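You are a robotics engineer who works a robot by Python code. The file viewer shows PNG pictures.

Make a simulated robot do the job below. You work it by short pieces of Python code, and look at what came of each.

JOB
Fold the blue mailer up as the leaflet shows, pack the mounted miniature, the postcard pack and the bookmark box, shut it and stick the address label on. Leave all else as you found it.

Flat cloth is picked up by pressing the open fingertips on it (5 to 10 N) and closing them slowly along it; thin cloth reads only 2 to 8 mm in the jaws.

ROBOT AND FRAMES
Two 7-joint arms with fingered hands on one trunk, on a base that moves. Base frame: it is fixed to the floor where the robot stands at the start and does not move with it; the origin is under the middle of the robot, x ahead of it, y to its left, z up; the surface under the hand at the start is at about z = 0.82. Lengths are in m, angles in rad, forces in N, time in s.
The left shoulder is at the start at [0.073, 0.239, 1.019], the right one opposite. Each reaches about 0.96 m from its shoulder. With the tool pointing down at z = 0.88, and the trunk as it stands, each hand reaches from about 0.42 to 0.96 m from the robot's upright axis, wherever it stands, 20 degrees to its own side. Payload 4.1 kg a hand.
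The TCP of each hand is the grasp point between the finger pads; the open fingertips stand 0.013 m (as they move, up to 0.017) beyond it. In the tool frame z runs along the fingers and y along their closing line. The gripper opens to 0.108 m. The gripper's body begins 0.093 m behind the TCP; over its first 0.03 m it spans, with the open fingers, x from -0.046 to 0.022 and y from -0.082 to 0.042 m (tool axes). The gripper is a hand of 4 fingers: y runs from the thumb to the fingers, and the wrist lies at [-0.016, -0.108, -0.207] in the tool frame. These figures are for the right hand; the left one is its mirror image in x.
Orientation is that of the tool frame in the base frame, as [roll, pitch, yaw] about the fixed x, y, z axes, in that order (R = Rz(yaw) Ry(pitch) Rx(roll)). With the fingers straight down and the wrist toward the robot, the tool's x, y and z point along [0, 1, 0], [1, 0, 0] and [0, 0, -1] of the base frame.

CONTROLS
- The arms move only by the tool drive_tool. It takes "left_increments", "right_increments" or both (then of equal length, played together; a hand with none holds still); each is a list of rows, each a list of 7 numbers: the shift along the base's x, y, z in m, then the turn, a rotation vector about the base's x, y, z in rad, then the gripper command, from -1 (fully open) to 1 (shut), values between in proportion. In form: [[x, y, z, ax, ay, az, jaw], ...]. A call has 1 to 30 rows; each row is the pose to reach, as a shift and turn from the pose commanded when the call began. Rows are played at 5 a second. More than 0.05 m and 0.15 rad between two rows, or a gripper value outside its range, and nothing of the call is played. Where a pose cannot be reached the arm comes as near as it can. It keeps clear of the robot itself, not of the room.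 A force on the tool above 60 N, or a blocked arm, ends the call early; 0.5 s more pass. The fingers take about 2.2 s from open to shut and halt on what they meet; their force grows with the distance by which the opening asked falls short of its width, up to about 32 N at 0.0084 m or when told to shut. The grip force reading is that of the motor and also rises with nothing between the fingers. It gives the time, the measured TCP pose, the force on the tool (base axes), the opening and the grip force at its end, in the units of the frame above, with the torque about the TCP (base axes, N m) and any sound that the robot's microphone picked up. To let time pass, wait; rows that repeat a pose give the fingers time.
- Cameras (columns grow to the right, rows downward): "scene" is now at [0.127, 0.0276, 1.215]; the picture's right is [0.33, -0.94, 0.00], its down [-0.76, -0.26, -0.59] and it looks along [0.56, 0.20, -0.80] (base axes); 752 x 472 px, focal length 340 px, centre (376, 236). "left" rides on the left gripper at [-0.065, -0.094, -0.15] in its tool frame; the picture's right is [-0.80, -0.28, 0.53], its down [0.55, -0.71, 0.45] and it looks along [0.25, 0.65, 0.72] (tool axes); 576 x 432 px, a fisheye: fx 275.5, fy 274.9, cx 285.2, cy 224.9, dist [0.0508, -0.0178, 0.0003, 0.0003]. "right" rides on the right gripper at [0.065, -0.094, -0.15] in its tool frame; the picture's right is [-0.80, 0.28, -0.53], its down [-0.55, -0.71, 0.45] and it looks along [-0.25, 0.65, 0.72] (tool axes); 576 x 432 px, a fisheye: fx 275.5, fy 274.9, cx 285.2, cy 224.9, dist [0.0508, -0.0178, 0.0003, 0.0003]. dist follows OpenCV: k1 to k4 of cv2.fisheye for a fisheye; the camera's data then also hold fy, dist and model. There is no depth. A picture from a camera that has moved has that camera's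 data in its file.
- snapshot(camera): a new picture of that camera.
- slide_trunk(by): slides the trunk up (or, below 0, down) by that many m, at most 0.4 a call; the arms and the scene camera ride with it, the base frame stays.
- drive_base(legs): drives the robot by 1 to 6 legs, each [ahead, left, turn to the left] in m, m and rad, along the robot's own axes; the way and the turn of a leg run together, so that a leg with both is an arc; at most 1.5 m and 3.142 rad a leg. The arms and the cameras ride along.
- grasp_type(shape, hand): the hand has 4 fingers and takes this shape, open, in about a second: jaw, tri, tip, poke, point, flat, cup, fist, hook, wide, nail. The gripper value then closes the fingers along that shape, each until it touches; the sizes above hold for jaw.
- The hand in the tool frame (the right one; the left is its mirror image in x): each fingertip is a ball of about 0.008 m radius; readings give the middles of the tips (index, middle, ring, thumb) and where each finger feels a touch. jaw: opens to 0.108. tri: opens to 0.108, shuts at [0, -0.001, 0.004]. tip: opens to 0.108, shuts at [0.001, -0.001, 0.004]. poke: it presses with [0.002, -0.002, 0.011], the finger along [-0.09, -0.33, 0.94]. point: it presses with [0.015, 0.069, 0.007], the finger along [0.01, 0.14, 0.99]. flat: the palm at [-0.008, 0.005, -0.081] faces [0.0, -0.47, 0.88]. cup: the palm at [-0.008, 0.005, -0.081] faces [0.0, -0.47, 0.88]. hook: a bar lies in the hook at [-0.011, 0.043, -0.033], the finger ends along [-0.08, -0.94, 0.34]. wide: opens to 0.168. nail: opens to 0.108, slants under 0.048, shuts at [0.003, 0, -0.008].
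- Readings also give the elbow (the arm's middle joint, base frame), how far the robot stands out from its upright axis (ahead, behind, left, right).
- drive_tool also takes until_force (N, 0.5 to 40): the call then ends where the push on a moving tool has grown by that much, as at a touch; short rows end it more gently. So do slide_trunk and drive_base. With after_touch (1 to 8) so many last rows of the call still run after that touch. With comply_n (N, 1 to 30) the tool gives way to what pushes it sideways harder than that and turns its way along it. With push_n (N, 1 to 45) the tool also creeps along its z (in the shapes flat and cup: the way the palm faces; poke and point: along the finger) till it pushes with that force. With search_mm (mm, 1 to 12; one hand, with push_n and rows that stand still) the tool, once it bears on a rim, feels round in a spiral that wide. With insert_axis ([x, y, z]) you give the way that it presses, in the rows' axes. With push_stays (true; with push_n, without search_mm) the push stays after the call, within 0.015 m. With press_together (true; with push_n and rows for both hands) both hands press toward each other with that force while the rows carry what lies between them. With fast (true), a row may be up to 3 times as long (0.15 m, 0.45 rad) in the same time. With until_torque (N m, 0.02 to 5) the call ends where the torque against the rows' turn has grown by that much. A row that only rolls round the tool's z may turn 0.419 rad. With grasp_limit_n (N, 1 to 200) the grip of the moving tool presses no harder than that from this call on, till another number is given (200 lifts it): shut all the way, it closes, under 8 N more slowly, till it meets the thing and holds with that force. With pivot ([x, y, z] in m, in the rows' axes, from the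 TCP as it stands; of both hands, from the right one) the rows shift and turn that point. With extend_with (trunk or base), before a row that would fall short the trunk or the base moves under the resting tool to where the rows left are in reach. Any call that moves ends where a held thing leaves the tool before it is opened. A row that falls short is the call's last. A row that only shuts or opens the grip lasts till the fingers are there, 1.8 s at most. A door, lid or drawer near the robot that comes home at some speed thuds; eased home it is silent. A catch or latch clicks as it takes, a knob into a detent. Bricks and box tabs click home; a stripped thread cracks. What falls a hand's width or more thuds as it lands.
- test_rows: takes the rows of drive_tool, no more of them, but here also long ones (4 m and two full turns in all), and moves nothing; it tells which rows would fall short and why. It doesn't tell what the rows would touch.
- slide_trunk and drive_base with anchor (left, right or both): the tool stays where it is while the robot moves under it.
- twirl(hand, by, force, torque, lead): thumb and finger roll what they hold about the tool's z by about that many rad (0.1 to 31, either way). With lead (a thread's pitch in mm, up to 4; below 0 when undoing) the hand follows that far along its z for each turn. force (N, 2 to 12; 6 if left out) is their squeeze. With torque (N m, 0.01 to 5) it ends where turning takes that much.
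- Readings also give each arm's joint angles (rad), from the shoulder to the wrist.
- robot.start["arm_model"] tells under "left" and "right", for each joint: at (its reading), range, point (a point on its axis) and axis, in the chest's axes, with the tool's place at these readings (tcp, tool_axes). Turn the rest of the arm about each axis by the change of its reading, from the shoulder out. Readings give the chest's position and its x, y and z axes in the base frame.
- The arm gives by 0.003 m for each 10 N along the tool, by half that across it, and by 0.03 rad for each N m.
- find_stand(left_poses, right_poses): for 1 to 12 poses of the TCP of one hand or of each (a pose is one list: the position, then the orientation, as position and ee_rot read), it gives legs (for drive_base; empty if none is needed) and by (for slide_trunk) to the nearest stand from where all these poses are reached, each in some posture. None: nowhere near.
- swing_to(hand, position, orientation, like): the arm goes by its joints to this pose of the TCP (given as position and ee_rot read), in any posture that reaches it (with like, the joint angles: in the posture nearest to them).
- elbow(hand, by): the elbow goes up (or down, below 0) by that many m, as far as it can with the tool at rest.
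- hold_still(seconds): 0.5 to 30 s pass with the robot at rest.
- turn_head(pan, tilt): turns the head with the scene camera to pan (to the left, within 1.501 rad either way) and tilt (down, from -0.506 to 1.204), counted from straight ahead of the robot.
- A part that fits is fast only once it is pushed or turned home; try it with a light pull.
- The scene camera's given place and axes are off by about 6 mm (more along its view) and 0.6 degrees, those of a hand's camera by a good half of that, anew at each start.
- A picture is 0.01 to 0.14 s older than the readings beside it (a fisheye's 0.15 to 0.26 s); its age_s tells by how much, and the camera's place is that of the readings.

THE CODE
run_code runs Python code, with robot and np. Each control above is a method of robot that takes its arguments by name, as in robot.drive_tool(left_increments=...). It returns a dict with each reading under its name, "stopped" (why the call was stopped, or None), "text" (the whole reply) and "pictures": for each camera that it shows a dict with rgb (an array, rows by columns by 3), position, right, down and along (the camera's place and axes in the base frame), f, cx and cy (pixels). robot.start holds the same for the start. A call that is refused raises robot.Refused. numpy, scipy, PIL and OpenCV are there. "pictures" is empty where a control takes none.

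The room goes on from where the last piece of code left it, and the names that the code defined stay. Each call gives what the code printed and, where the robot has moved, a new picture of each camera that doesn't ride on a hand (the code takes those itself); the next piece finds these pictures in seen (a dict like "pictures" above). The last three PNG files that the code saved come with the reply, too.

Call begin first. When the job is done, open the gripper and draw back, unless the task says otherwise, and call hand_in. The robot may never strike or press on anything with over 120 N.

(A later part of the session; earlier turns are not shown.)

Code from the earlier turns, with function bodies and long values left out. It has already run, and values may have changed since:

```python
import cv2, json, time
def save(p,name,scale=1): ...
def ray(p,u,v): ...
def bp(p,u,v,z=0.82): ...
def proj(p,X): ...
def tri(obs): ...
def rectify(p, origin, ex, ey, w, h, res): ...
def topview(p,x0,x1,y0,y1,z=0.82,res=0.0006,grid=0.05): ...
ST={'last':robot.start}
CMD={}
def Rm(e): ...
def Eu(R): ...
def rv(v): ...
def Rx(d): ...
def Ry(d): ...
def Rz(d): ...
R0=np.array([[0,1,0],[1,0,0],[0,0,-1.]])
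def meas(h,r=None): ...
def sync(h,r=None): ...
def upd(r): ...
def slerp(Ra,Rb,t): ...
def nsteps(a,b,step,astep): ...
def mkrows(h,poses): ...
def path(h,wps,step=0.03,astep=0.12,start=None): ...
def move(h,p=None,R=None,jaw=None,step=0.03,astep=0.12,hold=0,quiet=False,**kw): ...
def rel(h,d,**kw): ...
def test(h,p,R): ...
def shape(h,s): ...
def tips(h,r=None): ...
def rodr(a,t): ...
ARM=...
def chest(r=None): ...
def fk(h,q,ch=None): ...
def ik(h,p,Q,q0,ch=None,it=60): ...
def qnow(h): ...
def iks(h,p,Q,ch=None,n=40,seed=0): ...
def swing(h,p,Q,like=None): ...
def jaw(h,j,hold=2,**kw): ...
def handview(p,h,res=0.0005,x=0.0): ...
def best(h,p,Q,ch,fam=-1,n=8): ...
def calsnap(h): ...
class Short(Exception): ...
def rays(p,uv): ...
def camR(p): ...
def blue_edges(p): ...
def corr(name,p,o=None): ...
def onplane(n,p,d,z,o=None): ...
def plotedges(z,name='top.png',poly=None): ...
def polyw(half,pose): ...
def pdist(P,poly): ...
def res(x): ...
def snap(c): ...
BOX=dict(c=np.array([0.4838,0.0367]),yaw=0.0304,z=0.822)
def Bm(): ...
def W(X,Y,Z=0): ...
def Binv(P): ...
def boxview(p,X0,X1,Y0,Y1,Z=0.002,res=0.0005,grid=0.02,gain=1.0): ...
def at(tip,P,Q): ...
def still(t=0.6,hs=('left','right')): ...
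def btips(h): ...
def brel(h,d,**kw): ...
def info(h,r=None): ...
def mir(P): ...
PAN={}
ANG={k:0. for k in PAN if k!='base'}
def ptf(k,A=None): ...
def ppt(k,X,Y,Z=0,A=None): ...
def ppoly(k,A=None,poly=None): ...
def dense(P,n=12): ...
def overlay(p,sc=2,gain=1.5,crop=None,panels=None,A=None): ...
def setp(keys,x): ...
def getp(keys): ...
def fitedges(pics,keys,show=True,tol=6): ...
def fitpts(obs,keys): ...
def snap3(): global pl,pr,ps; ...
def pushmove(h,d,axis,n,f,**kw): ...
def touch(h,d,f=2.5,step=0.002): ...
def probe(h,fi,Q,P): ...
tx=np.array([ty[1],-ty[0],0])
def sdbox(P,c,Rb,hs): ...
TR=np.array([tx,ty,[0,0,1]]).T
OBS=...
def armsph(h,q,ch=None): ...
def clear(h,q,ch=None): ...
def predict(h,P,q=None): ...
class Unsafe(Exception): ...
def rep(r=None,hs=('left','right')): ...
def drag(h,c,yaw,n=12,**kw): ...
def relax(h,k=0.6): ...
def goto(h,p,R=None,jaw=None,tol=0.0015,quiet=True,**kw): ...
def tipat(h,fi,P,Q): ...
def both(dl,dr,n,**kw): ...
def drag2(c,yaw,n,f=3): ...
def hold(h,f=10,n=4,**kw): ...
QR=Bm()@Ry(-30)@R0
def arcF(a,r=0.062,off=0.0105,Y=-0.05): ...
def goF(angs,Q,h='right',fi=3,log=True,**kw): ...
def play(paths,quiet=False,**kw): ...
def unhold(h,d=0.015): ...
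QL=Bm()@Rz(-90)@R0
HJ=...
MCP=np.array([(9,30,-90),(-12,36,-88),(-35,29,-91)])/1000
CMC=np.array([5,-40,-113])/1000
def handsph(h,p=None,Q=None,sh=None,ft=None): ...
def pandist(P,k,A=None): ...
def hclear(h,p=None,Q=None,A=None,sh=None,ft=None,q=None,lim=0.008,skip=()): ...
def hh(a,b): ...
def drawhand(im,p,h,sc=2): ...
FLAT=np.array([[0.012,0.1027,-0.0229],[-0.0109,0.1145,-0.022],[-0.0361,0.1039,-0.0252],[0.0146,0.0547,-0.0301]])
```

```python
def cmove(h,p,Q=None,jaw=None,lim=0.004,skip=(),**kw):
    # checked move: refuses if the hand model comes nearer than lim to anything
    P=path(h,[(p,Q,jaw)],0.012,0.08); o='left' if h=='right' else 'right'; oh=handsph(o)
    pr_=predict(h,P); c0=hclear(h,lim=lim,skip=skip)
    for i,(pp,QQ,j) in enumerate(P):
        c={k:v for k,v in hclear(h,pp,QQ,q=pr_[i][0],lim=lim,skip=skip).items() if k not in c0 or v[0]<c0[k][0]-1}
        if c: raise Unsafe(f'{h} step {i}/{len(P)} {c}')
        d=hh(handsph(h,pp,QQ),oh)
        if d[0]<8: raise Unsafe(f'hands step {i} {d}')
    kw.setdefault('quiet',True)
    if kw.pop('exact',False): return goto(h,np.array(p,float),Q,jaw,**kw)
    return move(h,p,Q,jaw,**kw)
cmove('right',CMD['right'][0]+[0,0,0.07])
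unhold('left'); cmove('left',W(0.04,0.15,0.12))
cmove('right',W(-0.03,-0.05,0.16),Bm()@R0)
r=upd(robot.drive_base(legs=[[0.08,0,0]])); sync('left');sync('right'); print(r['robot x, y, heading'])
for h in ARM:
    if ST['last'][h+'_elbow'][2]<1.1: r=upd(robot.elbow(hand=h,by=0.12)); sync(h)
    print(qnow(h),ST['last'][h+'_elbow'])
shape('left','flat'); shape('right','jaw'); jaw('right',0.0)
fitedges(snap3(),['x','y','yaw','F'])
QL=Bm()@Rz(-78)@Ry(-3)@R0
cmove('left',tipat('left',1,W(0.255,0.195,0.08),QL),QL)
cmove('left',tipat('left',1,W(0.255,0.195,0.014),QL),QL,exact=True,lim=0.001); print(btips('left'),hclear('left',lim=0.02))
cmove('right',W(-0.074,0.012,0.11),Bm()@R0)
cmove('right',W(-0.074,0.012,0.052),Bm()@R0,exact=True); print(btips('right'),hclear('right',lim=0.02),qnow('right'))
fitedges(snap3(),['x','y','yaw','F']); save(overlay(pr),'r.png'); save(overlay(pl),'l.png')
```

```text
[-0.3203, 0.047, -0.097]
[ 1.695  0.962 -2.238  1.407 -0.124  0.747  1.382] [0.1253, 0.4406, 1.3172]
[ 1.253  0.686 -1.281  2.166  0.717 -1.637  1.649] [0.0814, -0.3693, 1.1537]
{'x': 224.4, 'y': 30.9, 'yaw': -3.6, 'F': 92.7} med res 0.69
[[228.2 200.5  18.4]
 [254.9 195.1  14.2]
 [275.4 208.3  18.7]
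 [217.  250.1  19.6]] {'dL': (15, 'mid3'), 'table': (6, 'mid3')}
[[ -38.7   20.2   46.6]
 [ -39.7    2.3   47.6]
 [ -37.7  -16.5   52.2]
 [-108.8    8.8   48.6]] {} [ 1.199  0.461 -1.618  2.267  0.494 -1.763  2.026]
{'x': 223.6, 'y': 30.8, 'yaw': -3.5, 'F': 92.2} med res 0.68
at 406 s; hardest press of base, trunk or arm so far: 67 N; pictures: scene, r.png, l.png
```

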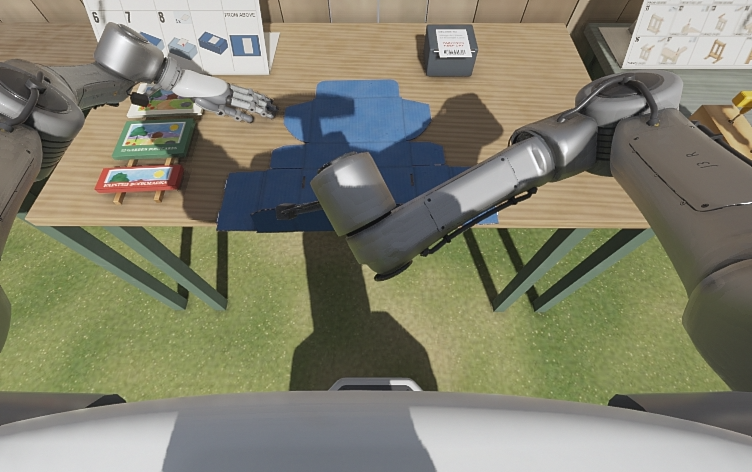

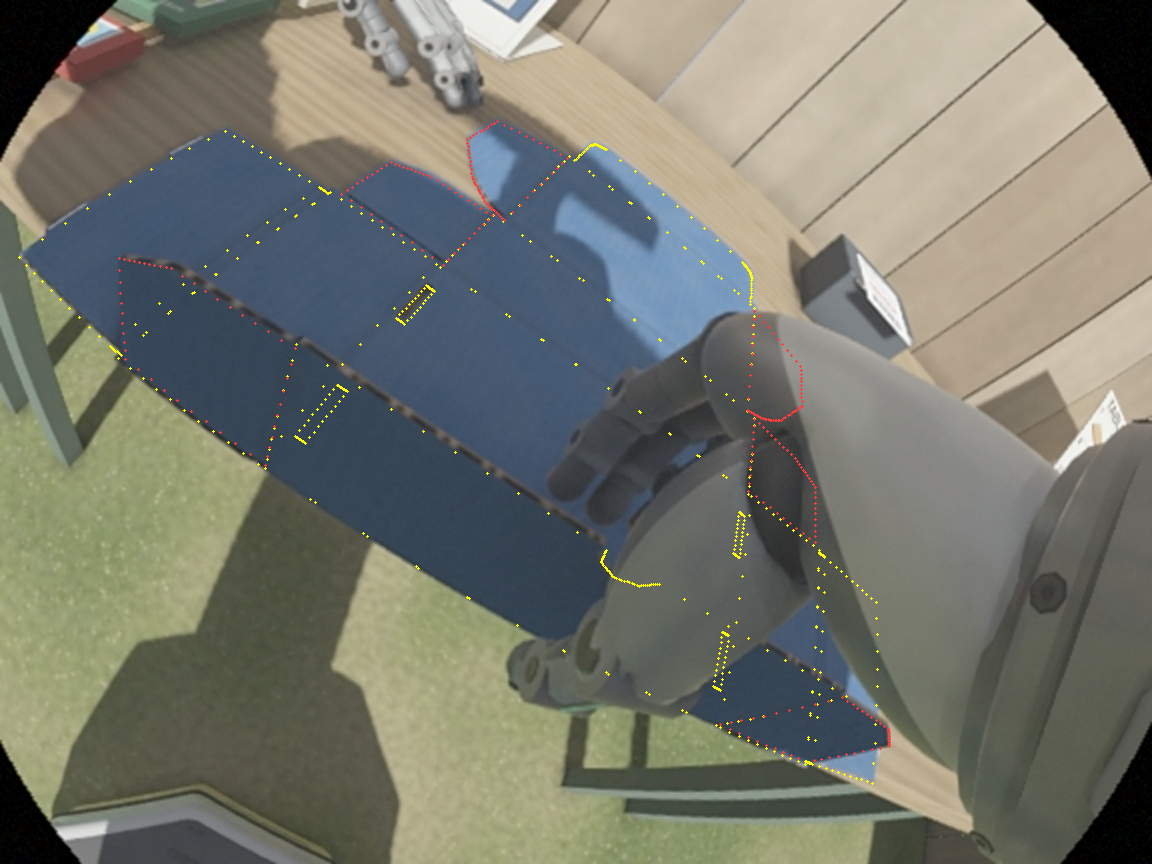

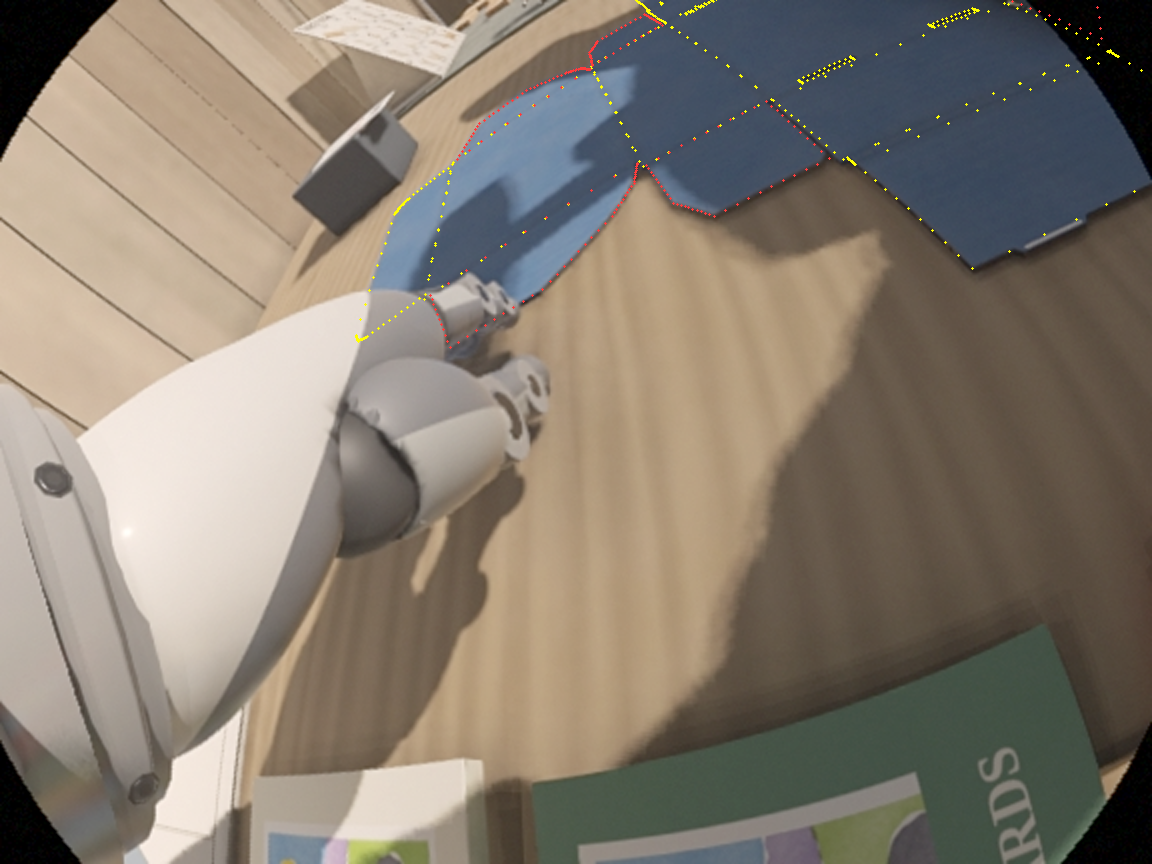

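```python
r=jaw('right',1.0,hold=3,grasp_limit_n=15); r=upd(robot.hold_still(seconds=0.6)); rep(r,['right']); print(btips('right'))
pR0,QR0=CMD['right']; piv=W(-0.055,0,0)
def rock(a,dz=0):
    Rr=Bm()@Ry(-a)@Bm().T; return move('right',piv+Rr@(pR0-piv)+[0,0,dz],Rr@QR0,step=0.003,astep=0.03,hold=2)
rock(6); rock(12)
snap3(); save(overlay(pr,panels=['dL','F']),'r.png'); save(overlay(pl,panels=['dL','lid']),'l.png')
```

```text
R box [-73.4  11.8  51.7] F [-0.36, -0.15, 0.03] T [-0.01, -0.01, 0.03] gap 0.0002 gf 14.9 err [-0.2 -0.4 -0.3]
   right_touch: [[0.0081, -0.0008, 0.0052], [-0.0104, -0.001, 0.0029], [-0.0279, -0.0021, 0.0017], [0.0004, -0.0045, 0.0031]]
[[-69.8  19.9  46.7]
 [-68.6   1.6  49.3]
 [-68.4 -14.2  50.1]
 [-83.8  12.   49.1]]
R box [-78.5  11.3  52.9] F [-0.08, -0.02, 4.11] T [0.0, 0.03, -0.01] gap 0.0002 gf 14.5 err [ 0.  -0.9  3.1]
   right_touch: [[0.0099, -0.0014, 0.0042], [-0.0105, -0.0022, 0.0021], [-0.0267, -0.0029, 0.0], [0.0021, -0.0049, 0.0033]]
R box [-83.8  12.2  50. ] F [-0.33, 0.27, 4.89] T [-0.01, 0.03, 0.0] gap 0.0002 gf 14.7 err [-0.2  0.   2.9]
   right_touch: [[0.0098, -0.0019, 0.0045], [-0.01, -0.0024, 0.0023], [-0.0262, -0.0012, 0.0016], [0.0011, -0.0062, 0.0026]]
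at 413 s; hardest press of base, trunk or arm so far: 67 N; pictures: scene, r.png, l.png
```

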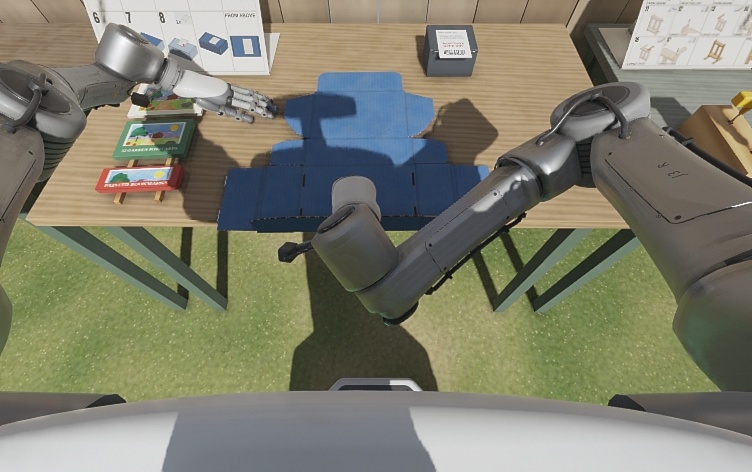

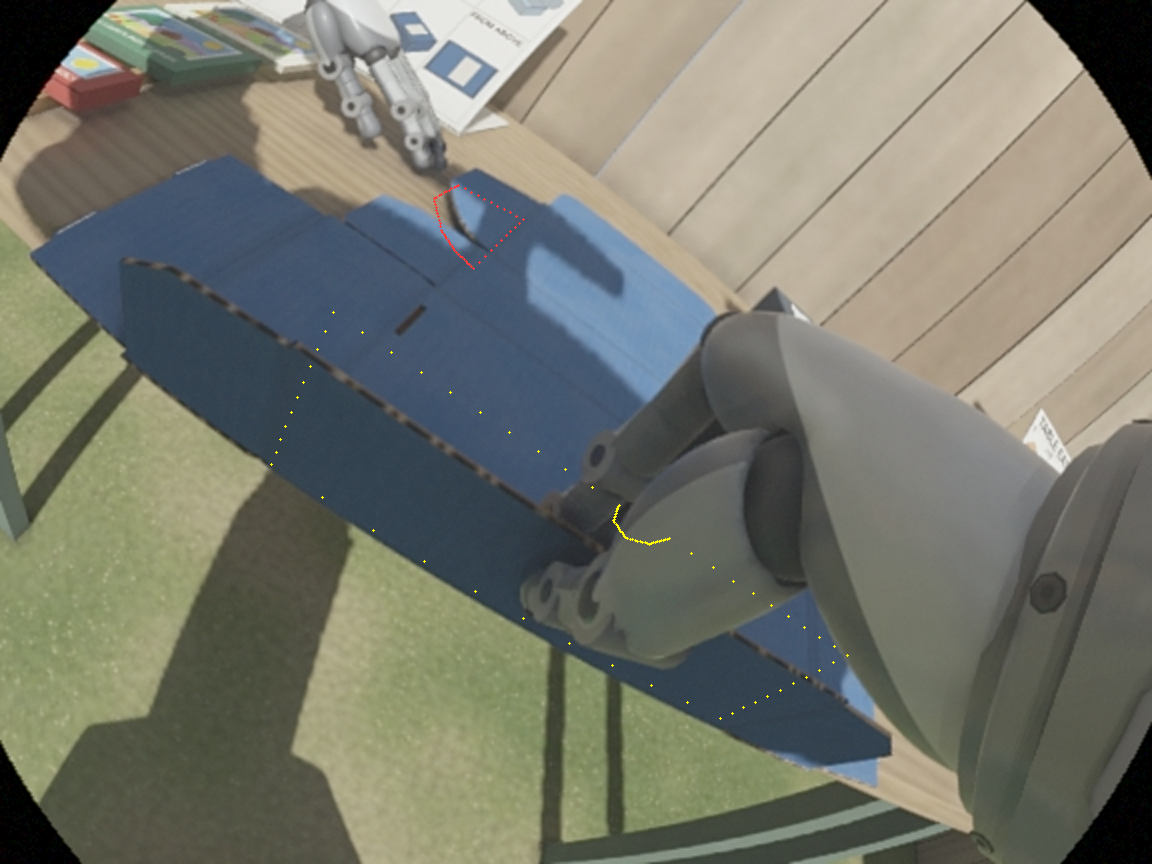

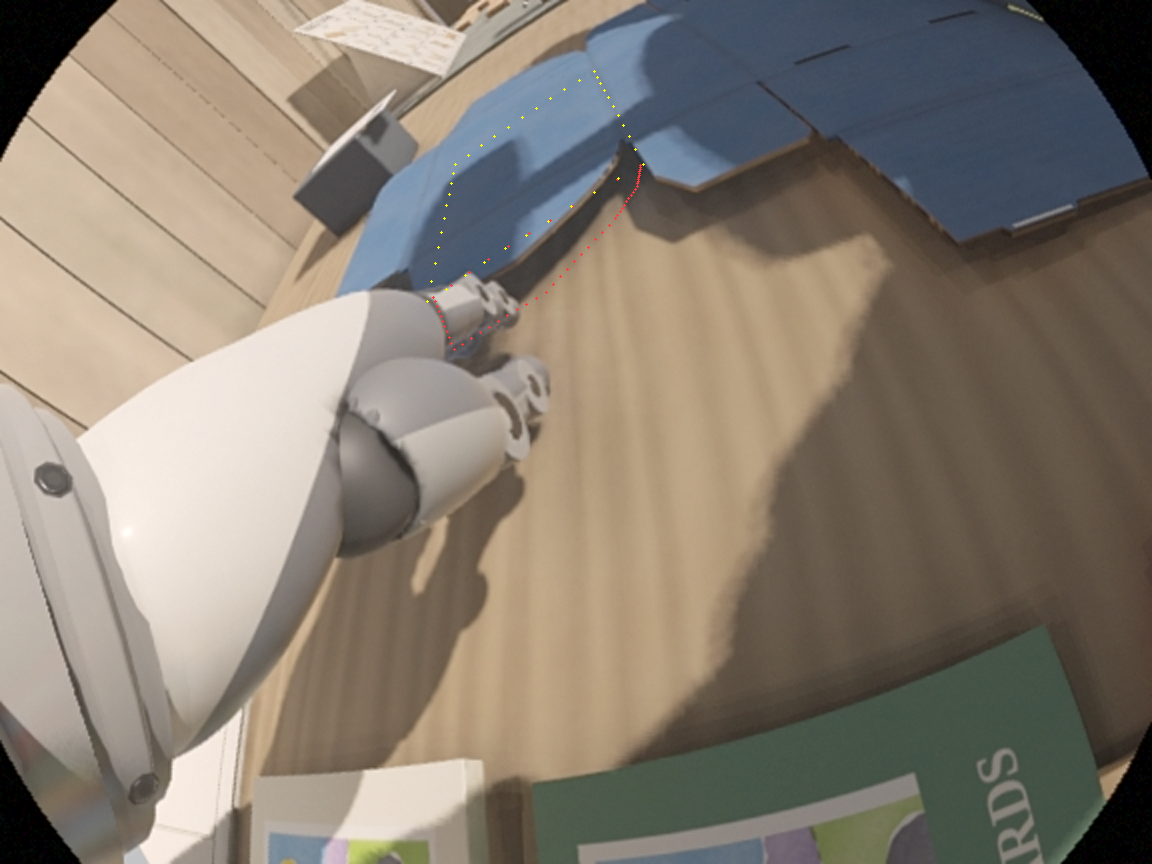

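```python
ANG['pitch']=0.; ANG['roll']=0.; ANG['dz']=0.; PIV=[-0.055]
_ptf=ptf
def ptf(k,A=None):
    A=A or ANG
    if k=='base':
        R=Rx(A.get('roll',0))@Ry(-A.get('pitch',0)); pv=np.array([PIV[0],0,0]); return R,pv-R@pv+[0,0,0.001+A.get('dz',0)/1000]
    par,hp,ax,_=PAN[k]; R,t=ptf(par,A); hp=np.array([hp[0],hp[1],0])/1000; Ri=rv(np.array(ax)*np.radians(A[k]))
    return R@Ri,t+R@(hp-Ri@hp)
rock(14,-0.0025)
ANG['pitch']=10; fitedges(snap3(),['x','y','yaw','pitch','B','lid','F','dL'])
print(Binv(ppt('dL',245,175))*1000)
save(overlay(pr),'r.png'); save(overlay(pl),'l.png')
```

```text
R box [-86.8  11.8  47.5] F [-1.6, -0.33, 5.72] T [-0.01, 0.08, 0.0] gap 0.0002 gf 15.4 err [-1.6 -0.3  4. ]
   right_touch: [[0.01, -0.0021, 0.0044], [-0.0099, -0.0021, 0.0025], [-0.0284, -0.0026, -0.0003], [0.0005, -0.0047, 0.0032]]
{'x': 220.3, 'y': 30.8, 'yaw': -4.8, 'pitch': 10.9, 'B': -1.3, 'lid': -1.5, 'F': 87.0, 'dL': -0.5} med res 0.45
[240.7053 174.9973  51.086 ]
at 414 s; hardest press of base, trunk or arm so far: 67 N; pictures: scene, r.png, l.png
```

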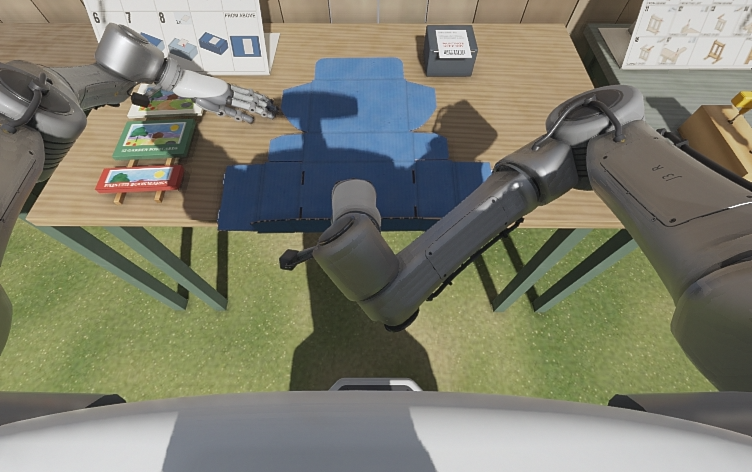

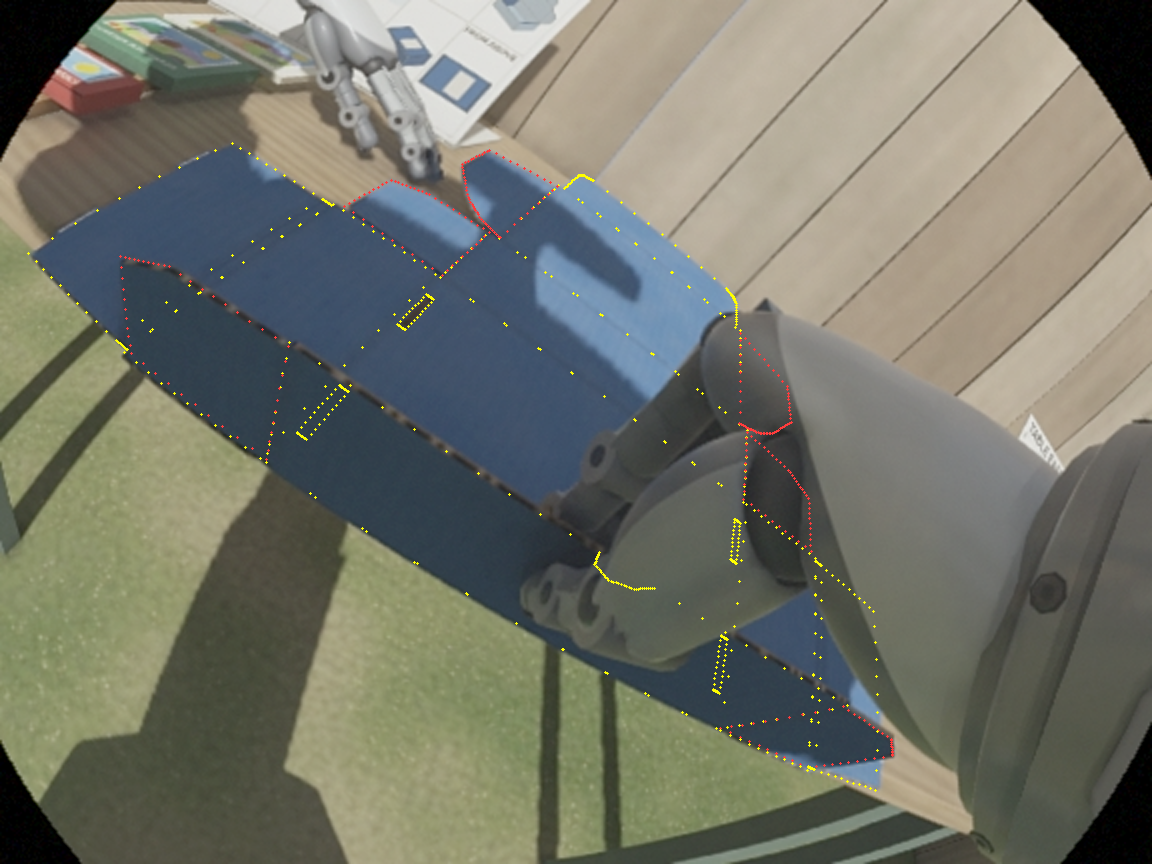

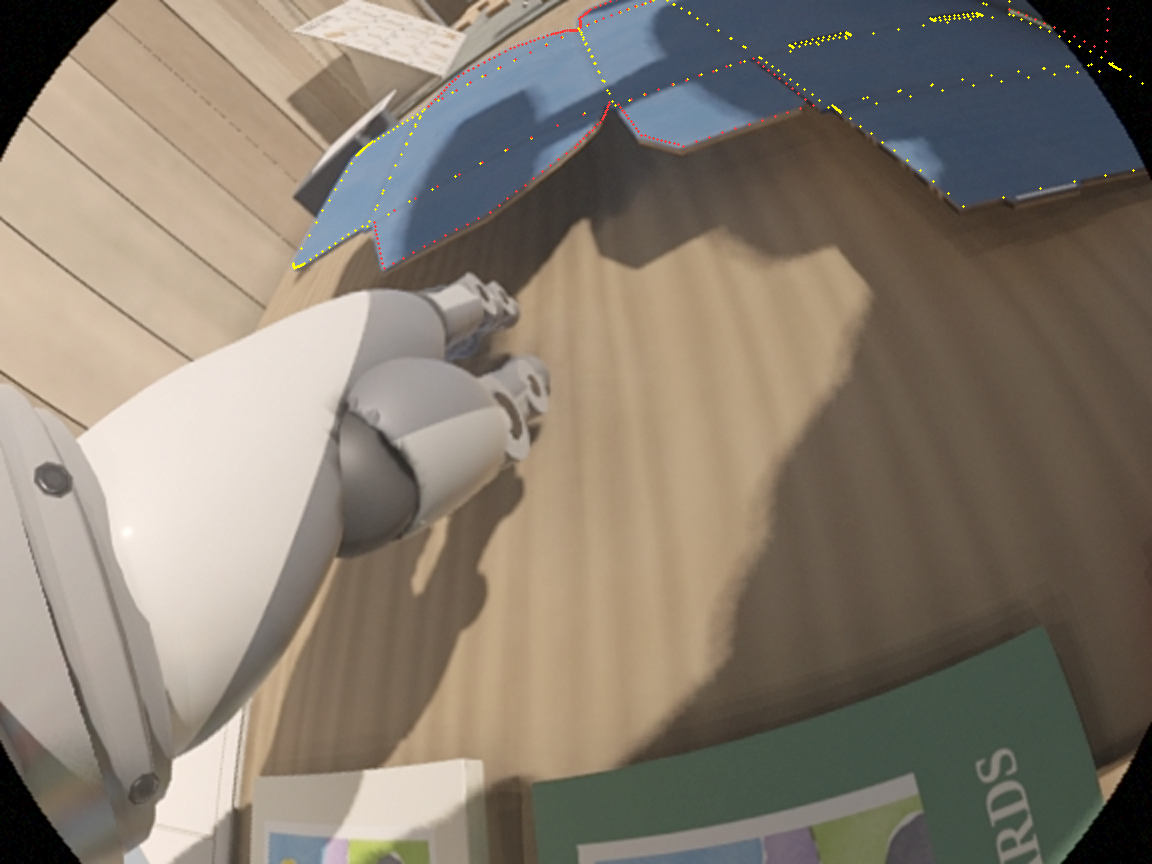

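```python
QL=Bm()@Rz(-80)@Ry(-3)@R0
cmove('left',tipat('left',1,W(0.250,0.147,0.012),QL),QL,exact=True,lim=0.001,step=0.01); print(btips('left'),hclear('left',lim=0.02))
rock(10,0); rock(7,0.001)
jaw('right',0.0,hold=3); sync('right')
ANG['pitch']=7; fitedges(snap3(),['x','y','yaw','pitch','B','lid','F','dL']); info('left')
save(overlay(pr),'r.png'); save(overlay(pl),'l.png')
```

```text
Traceback (most recent call last):
  File "code53", line 3, in <module>
    cmove('left',tipat('left',1,W(0.250,0.147,0.012),QL),QL,exact=True,lim=0.001,step=0.01); print(btips('left'),hclear('left',lim=0.02))
    ~~~~~^^^^^^^^^^^^^^^^^^^^^^^^^^^^^^^^^^^^^^^^^^^^^^^^^^^^^^^^^^^^^^^^^^^^^^^^^^^^^^^^^^
  File "code50", line 8, in cmove
    if c: raise Unsafe(f'{h} step {i}/{len(P)} {c}')
          ^^^^^^^^^^^^^^^^^^^^^^^^^^^^^^^^^^^^^^^^^^
Unsafe: left step 4/5 {'dL': (0, 'mid1')}
at 414 s; hardest press of base, trunk or arm so far: 67 N; pictures: none, as the robot has not moved
```

```python
cmove('left',tipat('left',1,W(0.250,0.153,0.012),QL),QL,exact=True,lim=0.0,step=0.01); print(btips('left'),hclear('left',lim=0.02))
rock(10,0); rock(7,0.001)
jaw('right',0.0,hold=3); sync('right')
ANG['pitch']=7; fitedges(snap3(),['x','y','yaw','pitch','B','lid','F','dL']); info('left')
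save(overlay(pr),'r.png'); save(overlay(pl),'l.png')
```

```text
[[223.6 159.   18.5]
 [250.  152.5  13.3]
 [270.9 165.1  17.8]
 [213.9 208.8  18.2]] {'dL': (4, 'mid2'), 'table': (5, 'mid3')}
R box [-79.9  10.   48.1] F [-0.22, 0.06, -0.15] T [0.02, 0.03, -0.07] gap 0.0002 gf 14.9 err [-1.1 -0.7  0.1]
   left_touch: [[-0.0139, 0.0913, -0.0525], -, -, -] | right_touch: [[0.0092, -0.0029, 0.0037], [-0.0103, -0.0029, 0.0026], [-0.0273, -0.0029, 0.0004], [0.0014, -0.0055, 0.003]]
R box [-76.5   9.9  50.7] F [-0.22, -0.36, 0.24] T [0.07, 0.02, -0.03] gap 0.0002 gf 14.9 err [-0.2 -0.9  0.3]
   left_touch: [[-0.0135, 0.0929, -0.0502], -, -, -] | right_touch: [[0.0088, -0.0023, 0.0036], [-0.0101, -0.0019, 0.0016], [-0.0264, -0.0036, -0.0011], [0.0009, -0.0048, 0.0037]]
{'x': 213.9, 'y': 21.7, 'yaw': -11.1, 'pitch': 1.4, 'B': -2.0, 'lid': 0.5, 'F': 90.3, 'dL': 0.5} med res 0.41
L [193.  295.9 -14.8] F [0.11, -0.01, -0.24] idx [209.1 193.6  18.5] th [194.1 242.9  17.5] touch None None
at 423 s; hardest press of base, trunk or arm so far: 67 N; pictures: scene, r.png, l.png
```

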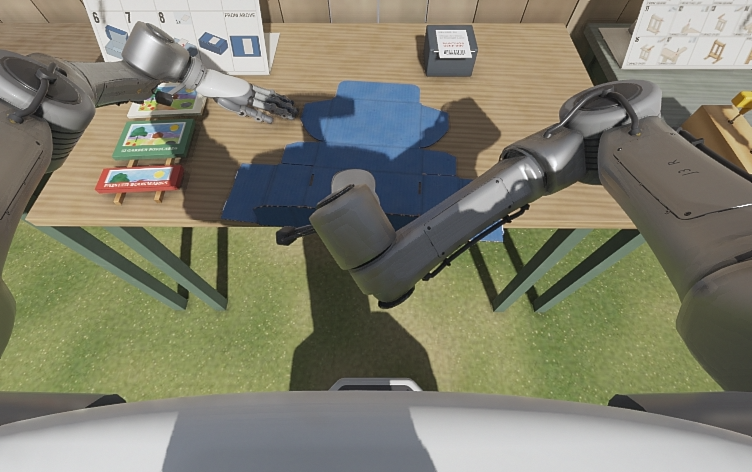

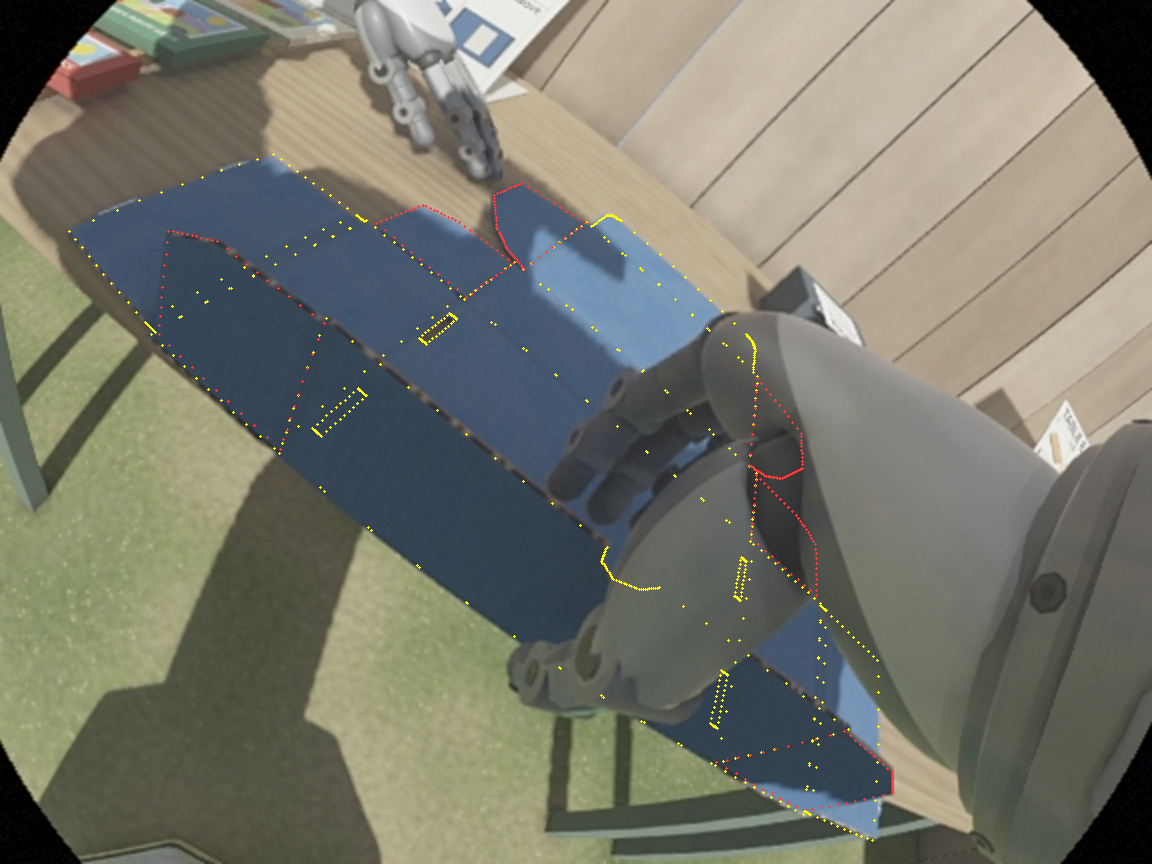

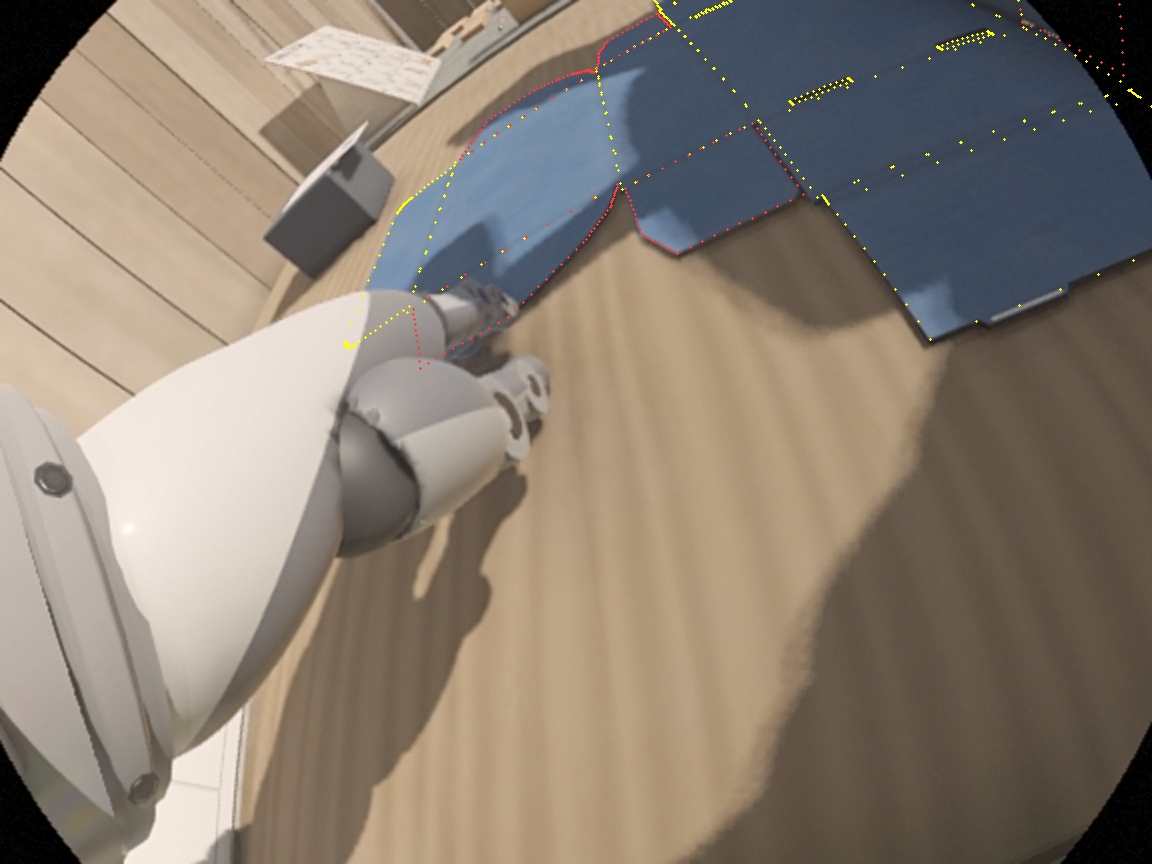

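```python
for k in ['pitch','B','lid','dL']: ANG[k]=0.
cmove('left',CMD['left'][0]+[0,0.04,0.07]); shape('left','nail'); jaw('left',0.15); sync('left')
fitedges(snap3(),['x','y','yaw','F'])
cmove('right',W(-0.077,0.012,0.052),Bm()@R0,exact=True)
jaw('right',1.0,hold=3,grasp_limit_n=15); still(hs=['right'])
def carry(h,c,yaw,**kw):
    p,Q=CMD[h]; Rr=rv([0,0,yaw-BOX['yaw']]); r=move(h,np.r_[c,p[2]]+Rr@(p-np.r_[BOX['c'],p[2]]),Rr@Q,hold=2,**kw); BOX['c']=np.array(c,float); BOX['yaw']=yaw; return r
carry('right',[0.219,0.022],np.radians(-4.5),step=0.004,astep=0.02)
fitedges(snap3(),['x','y','yaw','F'])
EDGE0=np.array([0.2236,0.0308])-0.055*tx[:2]
def edgeX(): return (EDGE0-BOX['c'])@tx[:2]
print(edgeX())
QL=Bm()@Rz(-80)@Ry(-35)@R0
cmove('left',tipat('left',3,W(0.245,0.26,0.08),QL),QL); print(qnow('left'),clear('left',qnow('left')))
```

```text
{'x': 213.5, 'y': 19.5, 'yaw': -11.1, 'F': 88.9} med res 1.1
R box [-77.4  12.   52.1] F [0.29, 0.25, 0.57] T [0.02, -0.01, -0.03] gap 0.0 gf 14.9 err [-0.4  0.1  0.1]
   right_touch: [[0.0067, -0.0005, 0.0045], [-0.0087, -0.001, 0.0031], -, [0.0007, -0.0034, 0.0029]]
R box [-74.4   7.9  53.7] F [0.01, -0.07, -0.45] T [0.03, -0.03, -0.01] gap 0.0 gf 14.3 err [-1.1  1.6  1.7]
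   right_touch: [[0.008, 0.0002, 0.0042], [-0.0095, -0.0004, 0.0026], -, [0.0001, -0.0046, 0.0026]]
{'x': 213.7, 'y': 17.3, 'yaw': -7.8, 'F': 89.2} med res 0.98
-0.04645471068674786
Traceback (most recent call last):
  File "code50", line 13, in cmove
    return move(h,p,Q,jaw,**kw)
  File "code3", line 59, in move
    return play({h:P},quiet=quiet,**kw)
  File "code45", line 8, in play
    with contextlib.redirect_stdout(buf): r=_play3(paths,quiet=quiet,**kw)
                                            ~~~~~~^^^^^^^^^^^^^^^^^^^^^^^^
  File "code34", line 40, in play
    if e>0.004: raise Unsafe(f'{h} row {i} ik {e} {q}')
                ^^^^^^^^^^^^^^^^^^^^^^^^^^^^^^^^^^^^^^^
Unsafe: left row 3 ik 0.014771995327803602 [ 1.306   0.6352 -2.5356  0.4456  0.8618  1.4598  0.9902]
at 433 s; hardest press of base, trunk or arm so far: 67 N; pictures: scene
```

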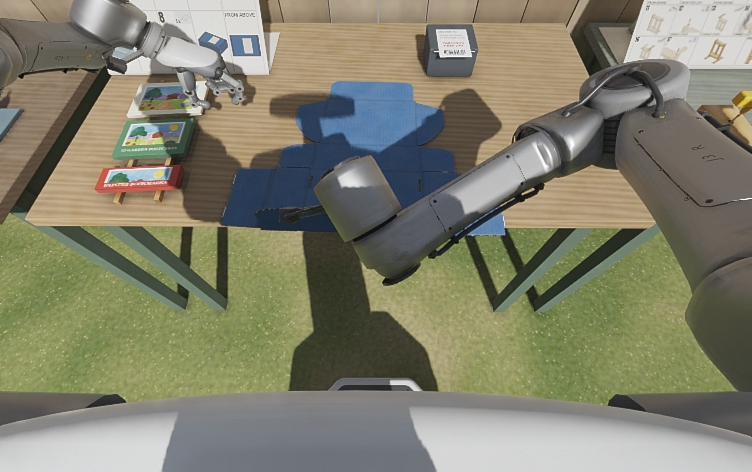

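```python
NAIL=np.array([[0.0,0.030,-0.008],[-0.0088,-0.0035,-0.051],[-0.027,-0.0081,-0.0594],[-0.002,-0.0305,-0.0091]])
POKE=np.array([[0.0025,0.001,0.0035],[-0.0093,-0.0042,-0.050],[-0.0268,-0.008,-0.057],[0.0065,-0.002,-0.043]])
MI=np.array([-1,1,1])
def hookpose(th,d=0.162,Y=0.158,yaw=-85,rollk=0.55):
    a=np.radians(th); Q=Bm()@Ry(-rollk*max(th-10,0))@Rz(yaw)@Ry(-35)@R0
    P=W(*(np.array([0.077,Y,0.001])+d*np.array([np.cos(a),0,np.sin(a)])+0.0105*np.array([np.sin(a),0,-np.cos(a)])))
    return at(NAIL[3]*MI,P,Q),Q
def chestat(x,y,th,z=None):
    return np.array([x,y,z or chest()[0][2]]),rv([0,0,th])
def chain(h,poses,q0,ch):
    q=np.array(q0,float); mg=9; m=ARM[h]; cl=9; qs=[]
    for p,Q in poses:
        q,e=ik(h,p,Q,q,ch)
        if e>1e-3: return -1,None,None
        mg=min(mg,np.min(np.minimum(q-m['rng'][:,0],m['rng'][:,1]-q))); cl=min(cl,clear(h,q,ch)[0]); qs.append(q)
    return mg,cl,qs
SEEDS=[[1.2,0.8,-1.2,1.5,1.6,-0.9,-0.4],[1.0,0.6,-1.0,1.2,2.2,-0.8,-1.0],[1.3,0.8,-1.8,1.2,0.3,0.8,1.2],[0.9,0.7,-1.0,1.2,-0.8,0.9,2.0],[1.2,0.6,-1.4,2.1,0.5,-1.6,1.8]]
def bestchain(h,poses,ch,seeds=SEEDS,mincl=0.03):
    o=[chain(h,poses,s,ch) for s in seeds]; o=[a for a in o if a[0]>0 and a[1]>mincl]
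    return max(o,key=lambda a:a[0]) if o else (-1,0,[None])
LP=[hookpose(t) for t in [8,25,45,65,85,105]]
Qh=Bm()@Ry(-20)@R0
RP=[(W(-0.077,0.012,0.052),Bm()@R0),(W(-0.087,0.012,0.047),Bm()@Ry(-14)@R0),(W(-0.05,0.012,0.12),Qh),(W(0.035,0.03,0.012),Qh)]
print(ST['last']['robot x, y, heading'],qnow('left'))
for x,y,th in [(-0.32,0.047,-0.097),(-0.30,0.047,-0.3),(-0.28,0.1,-0.35),(-0.27,0.0,-0.3),(-0.27,0.05,-0.45)]:
    ch=chestat(x,y,th); a=bestchain('left',LP,ch); b=bestchain('right',RP,ch,[qnow('right')])
    print((x,y,th),'L',round(a[0],2),round(a[1],3),a[2][0],a[2][-1],'R',round(b[0],2),round(b[1],3))
```

```text
[-0.3204, 0.047, -0.097] [ 1.342  0.845 -2.129  0.637  0.019  1.162  1.222]
(-0.32, 0.047, -0.097) L -1 0 None None R 0.03 0.096
(-0.3, 0.047, -0.3) L 0.31 0.049 [ 0.8447  0.7936 -0.6442  0.8157  2.3612 -1.2724 -1.5951] [ 0.0117  1.3156 -0.156   2.2018  2.5086 -0.4817 -2.1614] R 0.07 0.096
(-0.28, 0.1, -0.35) L 0.17 0.049 [ 0.7532  0.8675 -0.6697  1.0789  2.3809 -1.0768 -1.5027] [ 0.0305  1.3506 -0.2559  2.3471  2.3524 -0.2667 -2.024 ] R 0.09 0.096
(-0.27, 0.0, -0.3) L 0.23 0.049 [ 0.7164  0.9099 -0.5991  1.0015  2.3923 -1.2522 -1.5729] [-0.2392  1.3342  0.0721  2.2079  2.6364 -0.5887 -2.2885] R 0.03 0.096
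(-0.27, 0.05, -0.45) L 0.18 0.049 [ 0.5394  1.0532 -0.5323  1.1953  2.4579 -1.0965 -1.5402] [-0.4911  1.3327  0.2524  2.3067  2.6593 -0.4483 -2.3212] R 0.09 0.096
at 433 s; hardest press of base, trunk or arm so far: 67 N; pictures: none, as the robot has not moved
```

```python
def base_to(x,y,th,**kw):
    x0,y0,t0=ST['last']['robot x, y, heading']; d=np.array([x-x0,y-y0]); dt=th-t0
    # legs: translate first, then turn
    c,s=np.cos(t0),np.sin(t0); legs=[]
    if np.linalg.norm(d)>0.004: legs.append([float(c*d[0]+s*d[1]),float(-s*d[0]+c*d[1]),0])
    if abs(dt)>0.01: legs.append([0,0,float(dt)])
    r=upd(robot.drive_base(legs=legs,**kw)); sync('left');sync('right'); print('base',r['robot x, y, heading'],r['stopped']); return r
jaw('right',0.0,hold=3); sync('right'); cmove('right',CMD['right'][0]+[0.03,0,0.10])
cmove('left',CMD['left'][0]+[-0.08,0.08,0.14])
base_to(-0.305,0.055,-0.31)
p,Q=hookpose(8,Y=0.25); p=p+[-0.03,0,0.15]
q,e=ik('left',p,Q,[0.8447,0.7936,-0.6442,0.8157,2.3612,-1.2724,-1.5951]); print(q,e,meas('left')[0],p,clear('left',q))
```

```text
base [-0.3051, 0.0565, -0.315] None
[ 0.7997  1.1556 -0.5876  1.188   2.5097 -1.2694 -1.3693] 3.875798558503705e-06 [0.4559 0.2445 1.0144] [0.451  0.2023 0.9937] (np.float64(0.17404053046056184), 'items', 3)
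at 441 s; hardest press of base, trunk or arm so far: 67 N; pictures: scene
```

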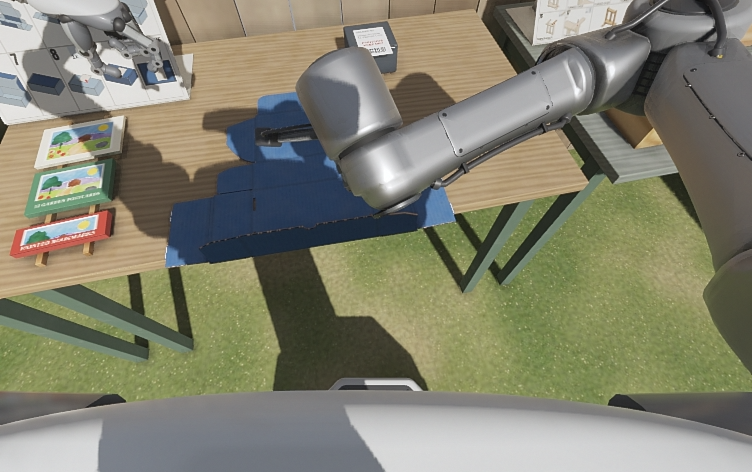

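```python
cmove('right',[0.2,-0.2,1.03],Bm()@R0)
pm=np.array([0.33,0.25,1.13])
cmove('left',pm)
q,e=ik('left',pm,Q,q); print(q,e)
swing('left',pm,Q,q)
```

```text
[ 0.5712  1.612  -0.4142  1.6697  2.8229 -1.1313 -1.2738] 4.624715501759852e-06
L box [ 82.8 247.2 311.2] F [-1.0, -0.2, 0.2] T [-0.02, -0.02, 0.0] gap 0.0475 gf 0.1 err [0. 0. 0.]
[ 0.494  1.597 -0.316  1.696  2.791 -1.121 -1.244]
at 449 s; hardest press of base, trunk or arm so far: 67 N; pictures: scene
```

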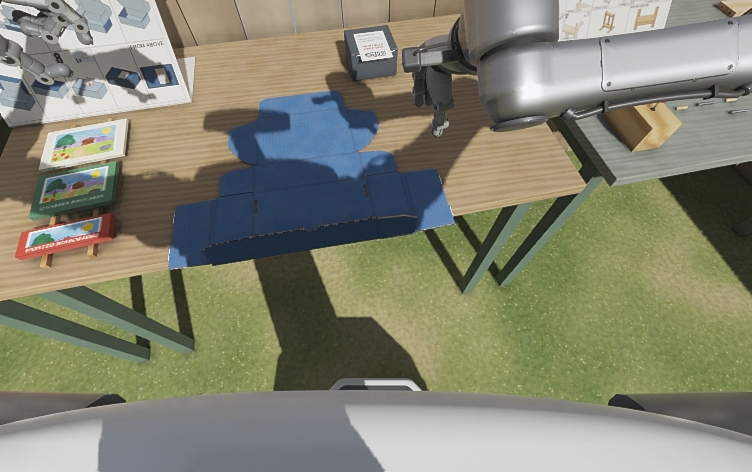

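```python
fitedges(snap3(),['x','y','yaw','F'])
QL=Bm()@Rz(-85)@Ry(-35)@R0
cmove('left',tipat('left',3,W(0.238,0.25,0.10),QL),QL); print(qnow('left'),clear('left',qnow('left')))
cmove('left',tipat('left',3,W(0.238,0.245,0.019),QL),QL,exact=True,lim=0.001); print(btips('left'),hclear('left',lim=0.02),qnow('left'),clear('left',qnow('left')))
Qp=rv([0,0,np.radians(-5.5)])@R0
cmove('right',W(-0.077,0.012,0.13),Bm()@R0)
cmove('right',W(-0.077,0.012,0.052),Bm()@R0,exact=True)
jaw('right',1.0,hold=3,grasp_limit_n=18); still(hs=['right'])
carry('right',BOX['c']+[0.002,0],np.radians(-5.0),step=0.004,astep=0.02)
PIV[0]=edgeX(); pR0,QR0=CMD['right']; piv=W(PIV[0],0,0)
rock(5); rock(9)
ANG['pitch']=6; fitedges(snap3(),['x','y','yaw','pitch','B','lid','F','dL'])
print(Binv(ppt('dL',240,175))*1000,btips('left'))
save(overlay(pr),'r.png'); save(overlay(pl),'l.png')
```

```text
{'x': 214.7, 'y': 18.3, 'yaw': -7.3, 'F': 99.4} med res 0.6
[ 0.789  0.93  -0.393  0.915  2.258 -1.433 -1.447] (np.float64(0.1138768882838898), 'items', 3)
[[239.  193.6  52.6]
 [245.2 246.7  68. ]
 [261.7 257.9  74.1]
 [237.6 245.7  18.4]] {'table': (3, 'th2')} [ 0.803  0.805 -0.368  0.67   2.169 -1.499 -1.63 ] (np.float64(0.038208247432324774), 'items', 3)
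R box [-77.4  12.5  54.2] F [0.13, 0.69, 0.58] T [0.03, -0.03, 0.04] gap 0.0 gf 17.6 err [-0.3  0.6  2.2]
   right_touch: [[0.0082, -0.0017, 0.0054], [-0.01, -0.0018, 0.0037], [-0.0279, -0.0016, 0.0008], [0.0011, -0.0045, 0.0029]]
R box [-77.5   7.3  54.8] F [-0.01, -0.51, 0.16] T [0.0, -0.01, -0.04] gap 0.0 gf 18.2 err [-2.3 -1.5  2.8]
   right_touch: [[0.012, -0.0035, 0.0038], [-0.011, -0.0038, 0.0046], [-0.0279, -0.0017, 0.0007], [0.0007, -0.0065, 0.0029]]
R box [-82.6  13.7  53.7] F [0.09, 0.46, 2.24] T [0.02, -0.02, 0.11] gap 0.0 gf 18.2 err [-1.   1.8  4.3]
   right_touch: [[0.0057, -0.0032, 0.0037], [-0.0105, -0.0023, 0.0035], [-0.0268, -0.0009, 0.0009], [0.0011, -0.0054, 0.0036]]
R box [-84.8  10.9  49.3] F [-0.55, -0.15, 3.89] T [-0.04, 0.03, 0.04] gap 0.0 gf 17.5 err [-0.1 -1.1  2.3]
   right_touch: [[0.0078, -0.0024, 0.0038], [-0.0091, -0.0023, 0.0043], [-0.0279, -0.0009, -0.0002], [0.0013, -0.0056, 0.0026]]
{'x': 210.9, 'y': 23.7, 'yaw': -2.9, 'pitch': 5.5, 'B': -1.9, 'lid': -1.0, 'F': 87.7, 'dL': -0.0} med res 0.34
[239.1761 175.      21.8688] [[258.7 169.2  52.3]
 [269.  221.7  67.7]
 [286.4 231.6  73.8]
 [261.3 221.2  18. ]]
at 467 s; hardest press of base, trunk or arm so far: 67 N; pictures: scene, r.png, l.png
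```

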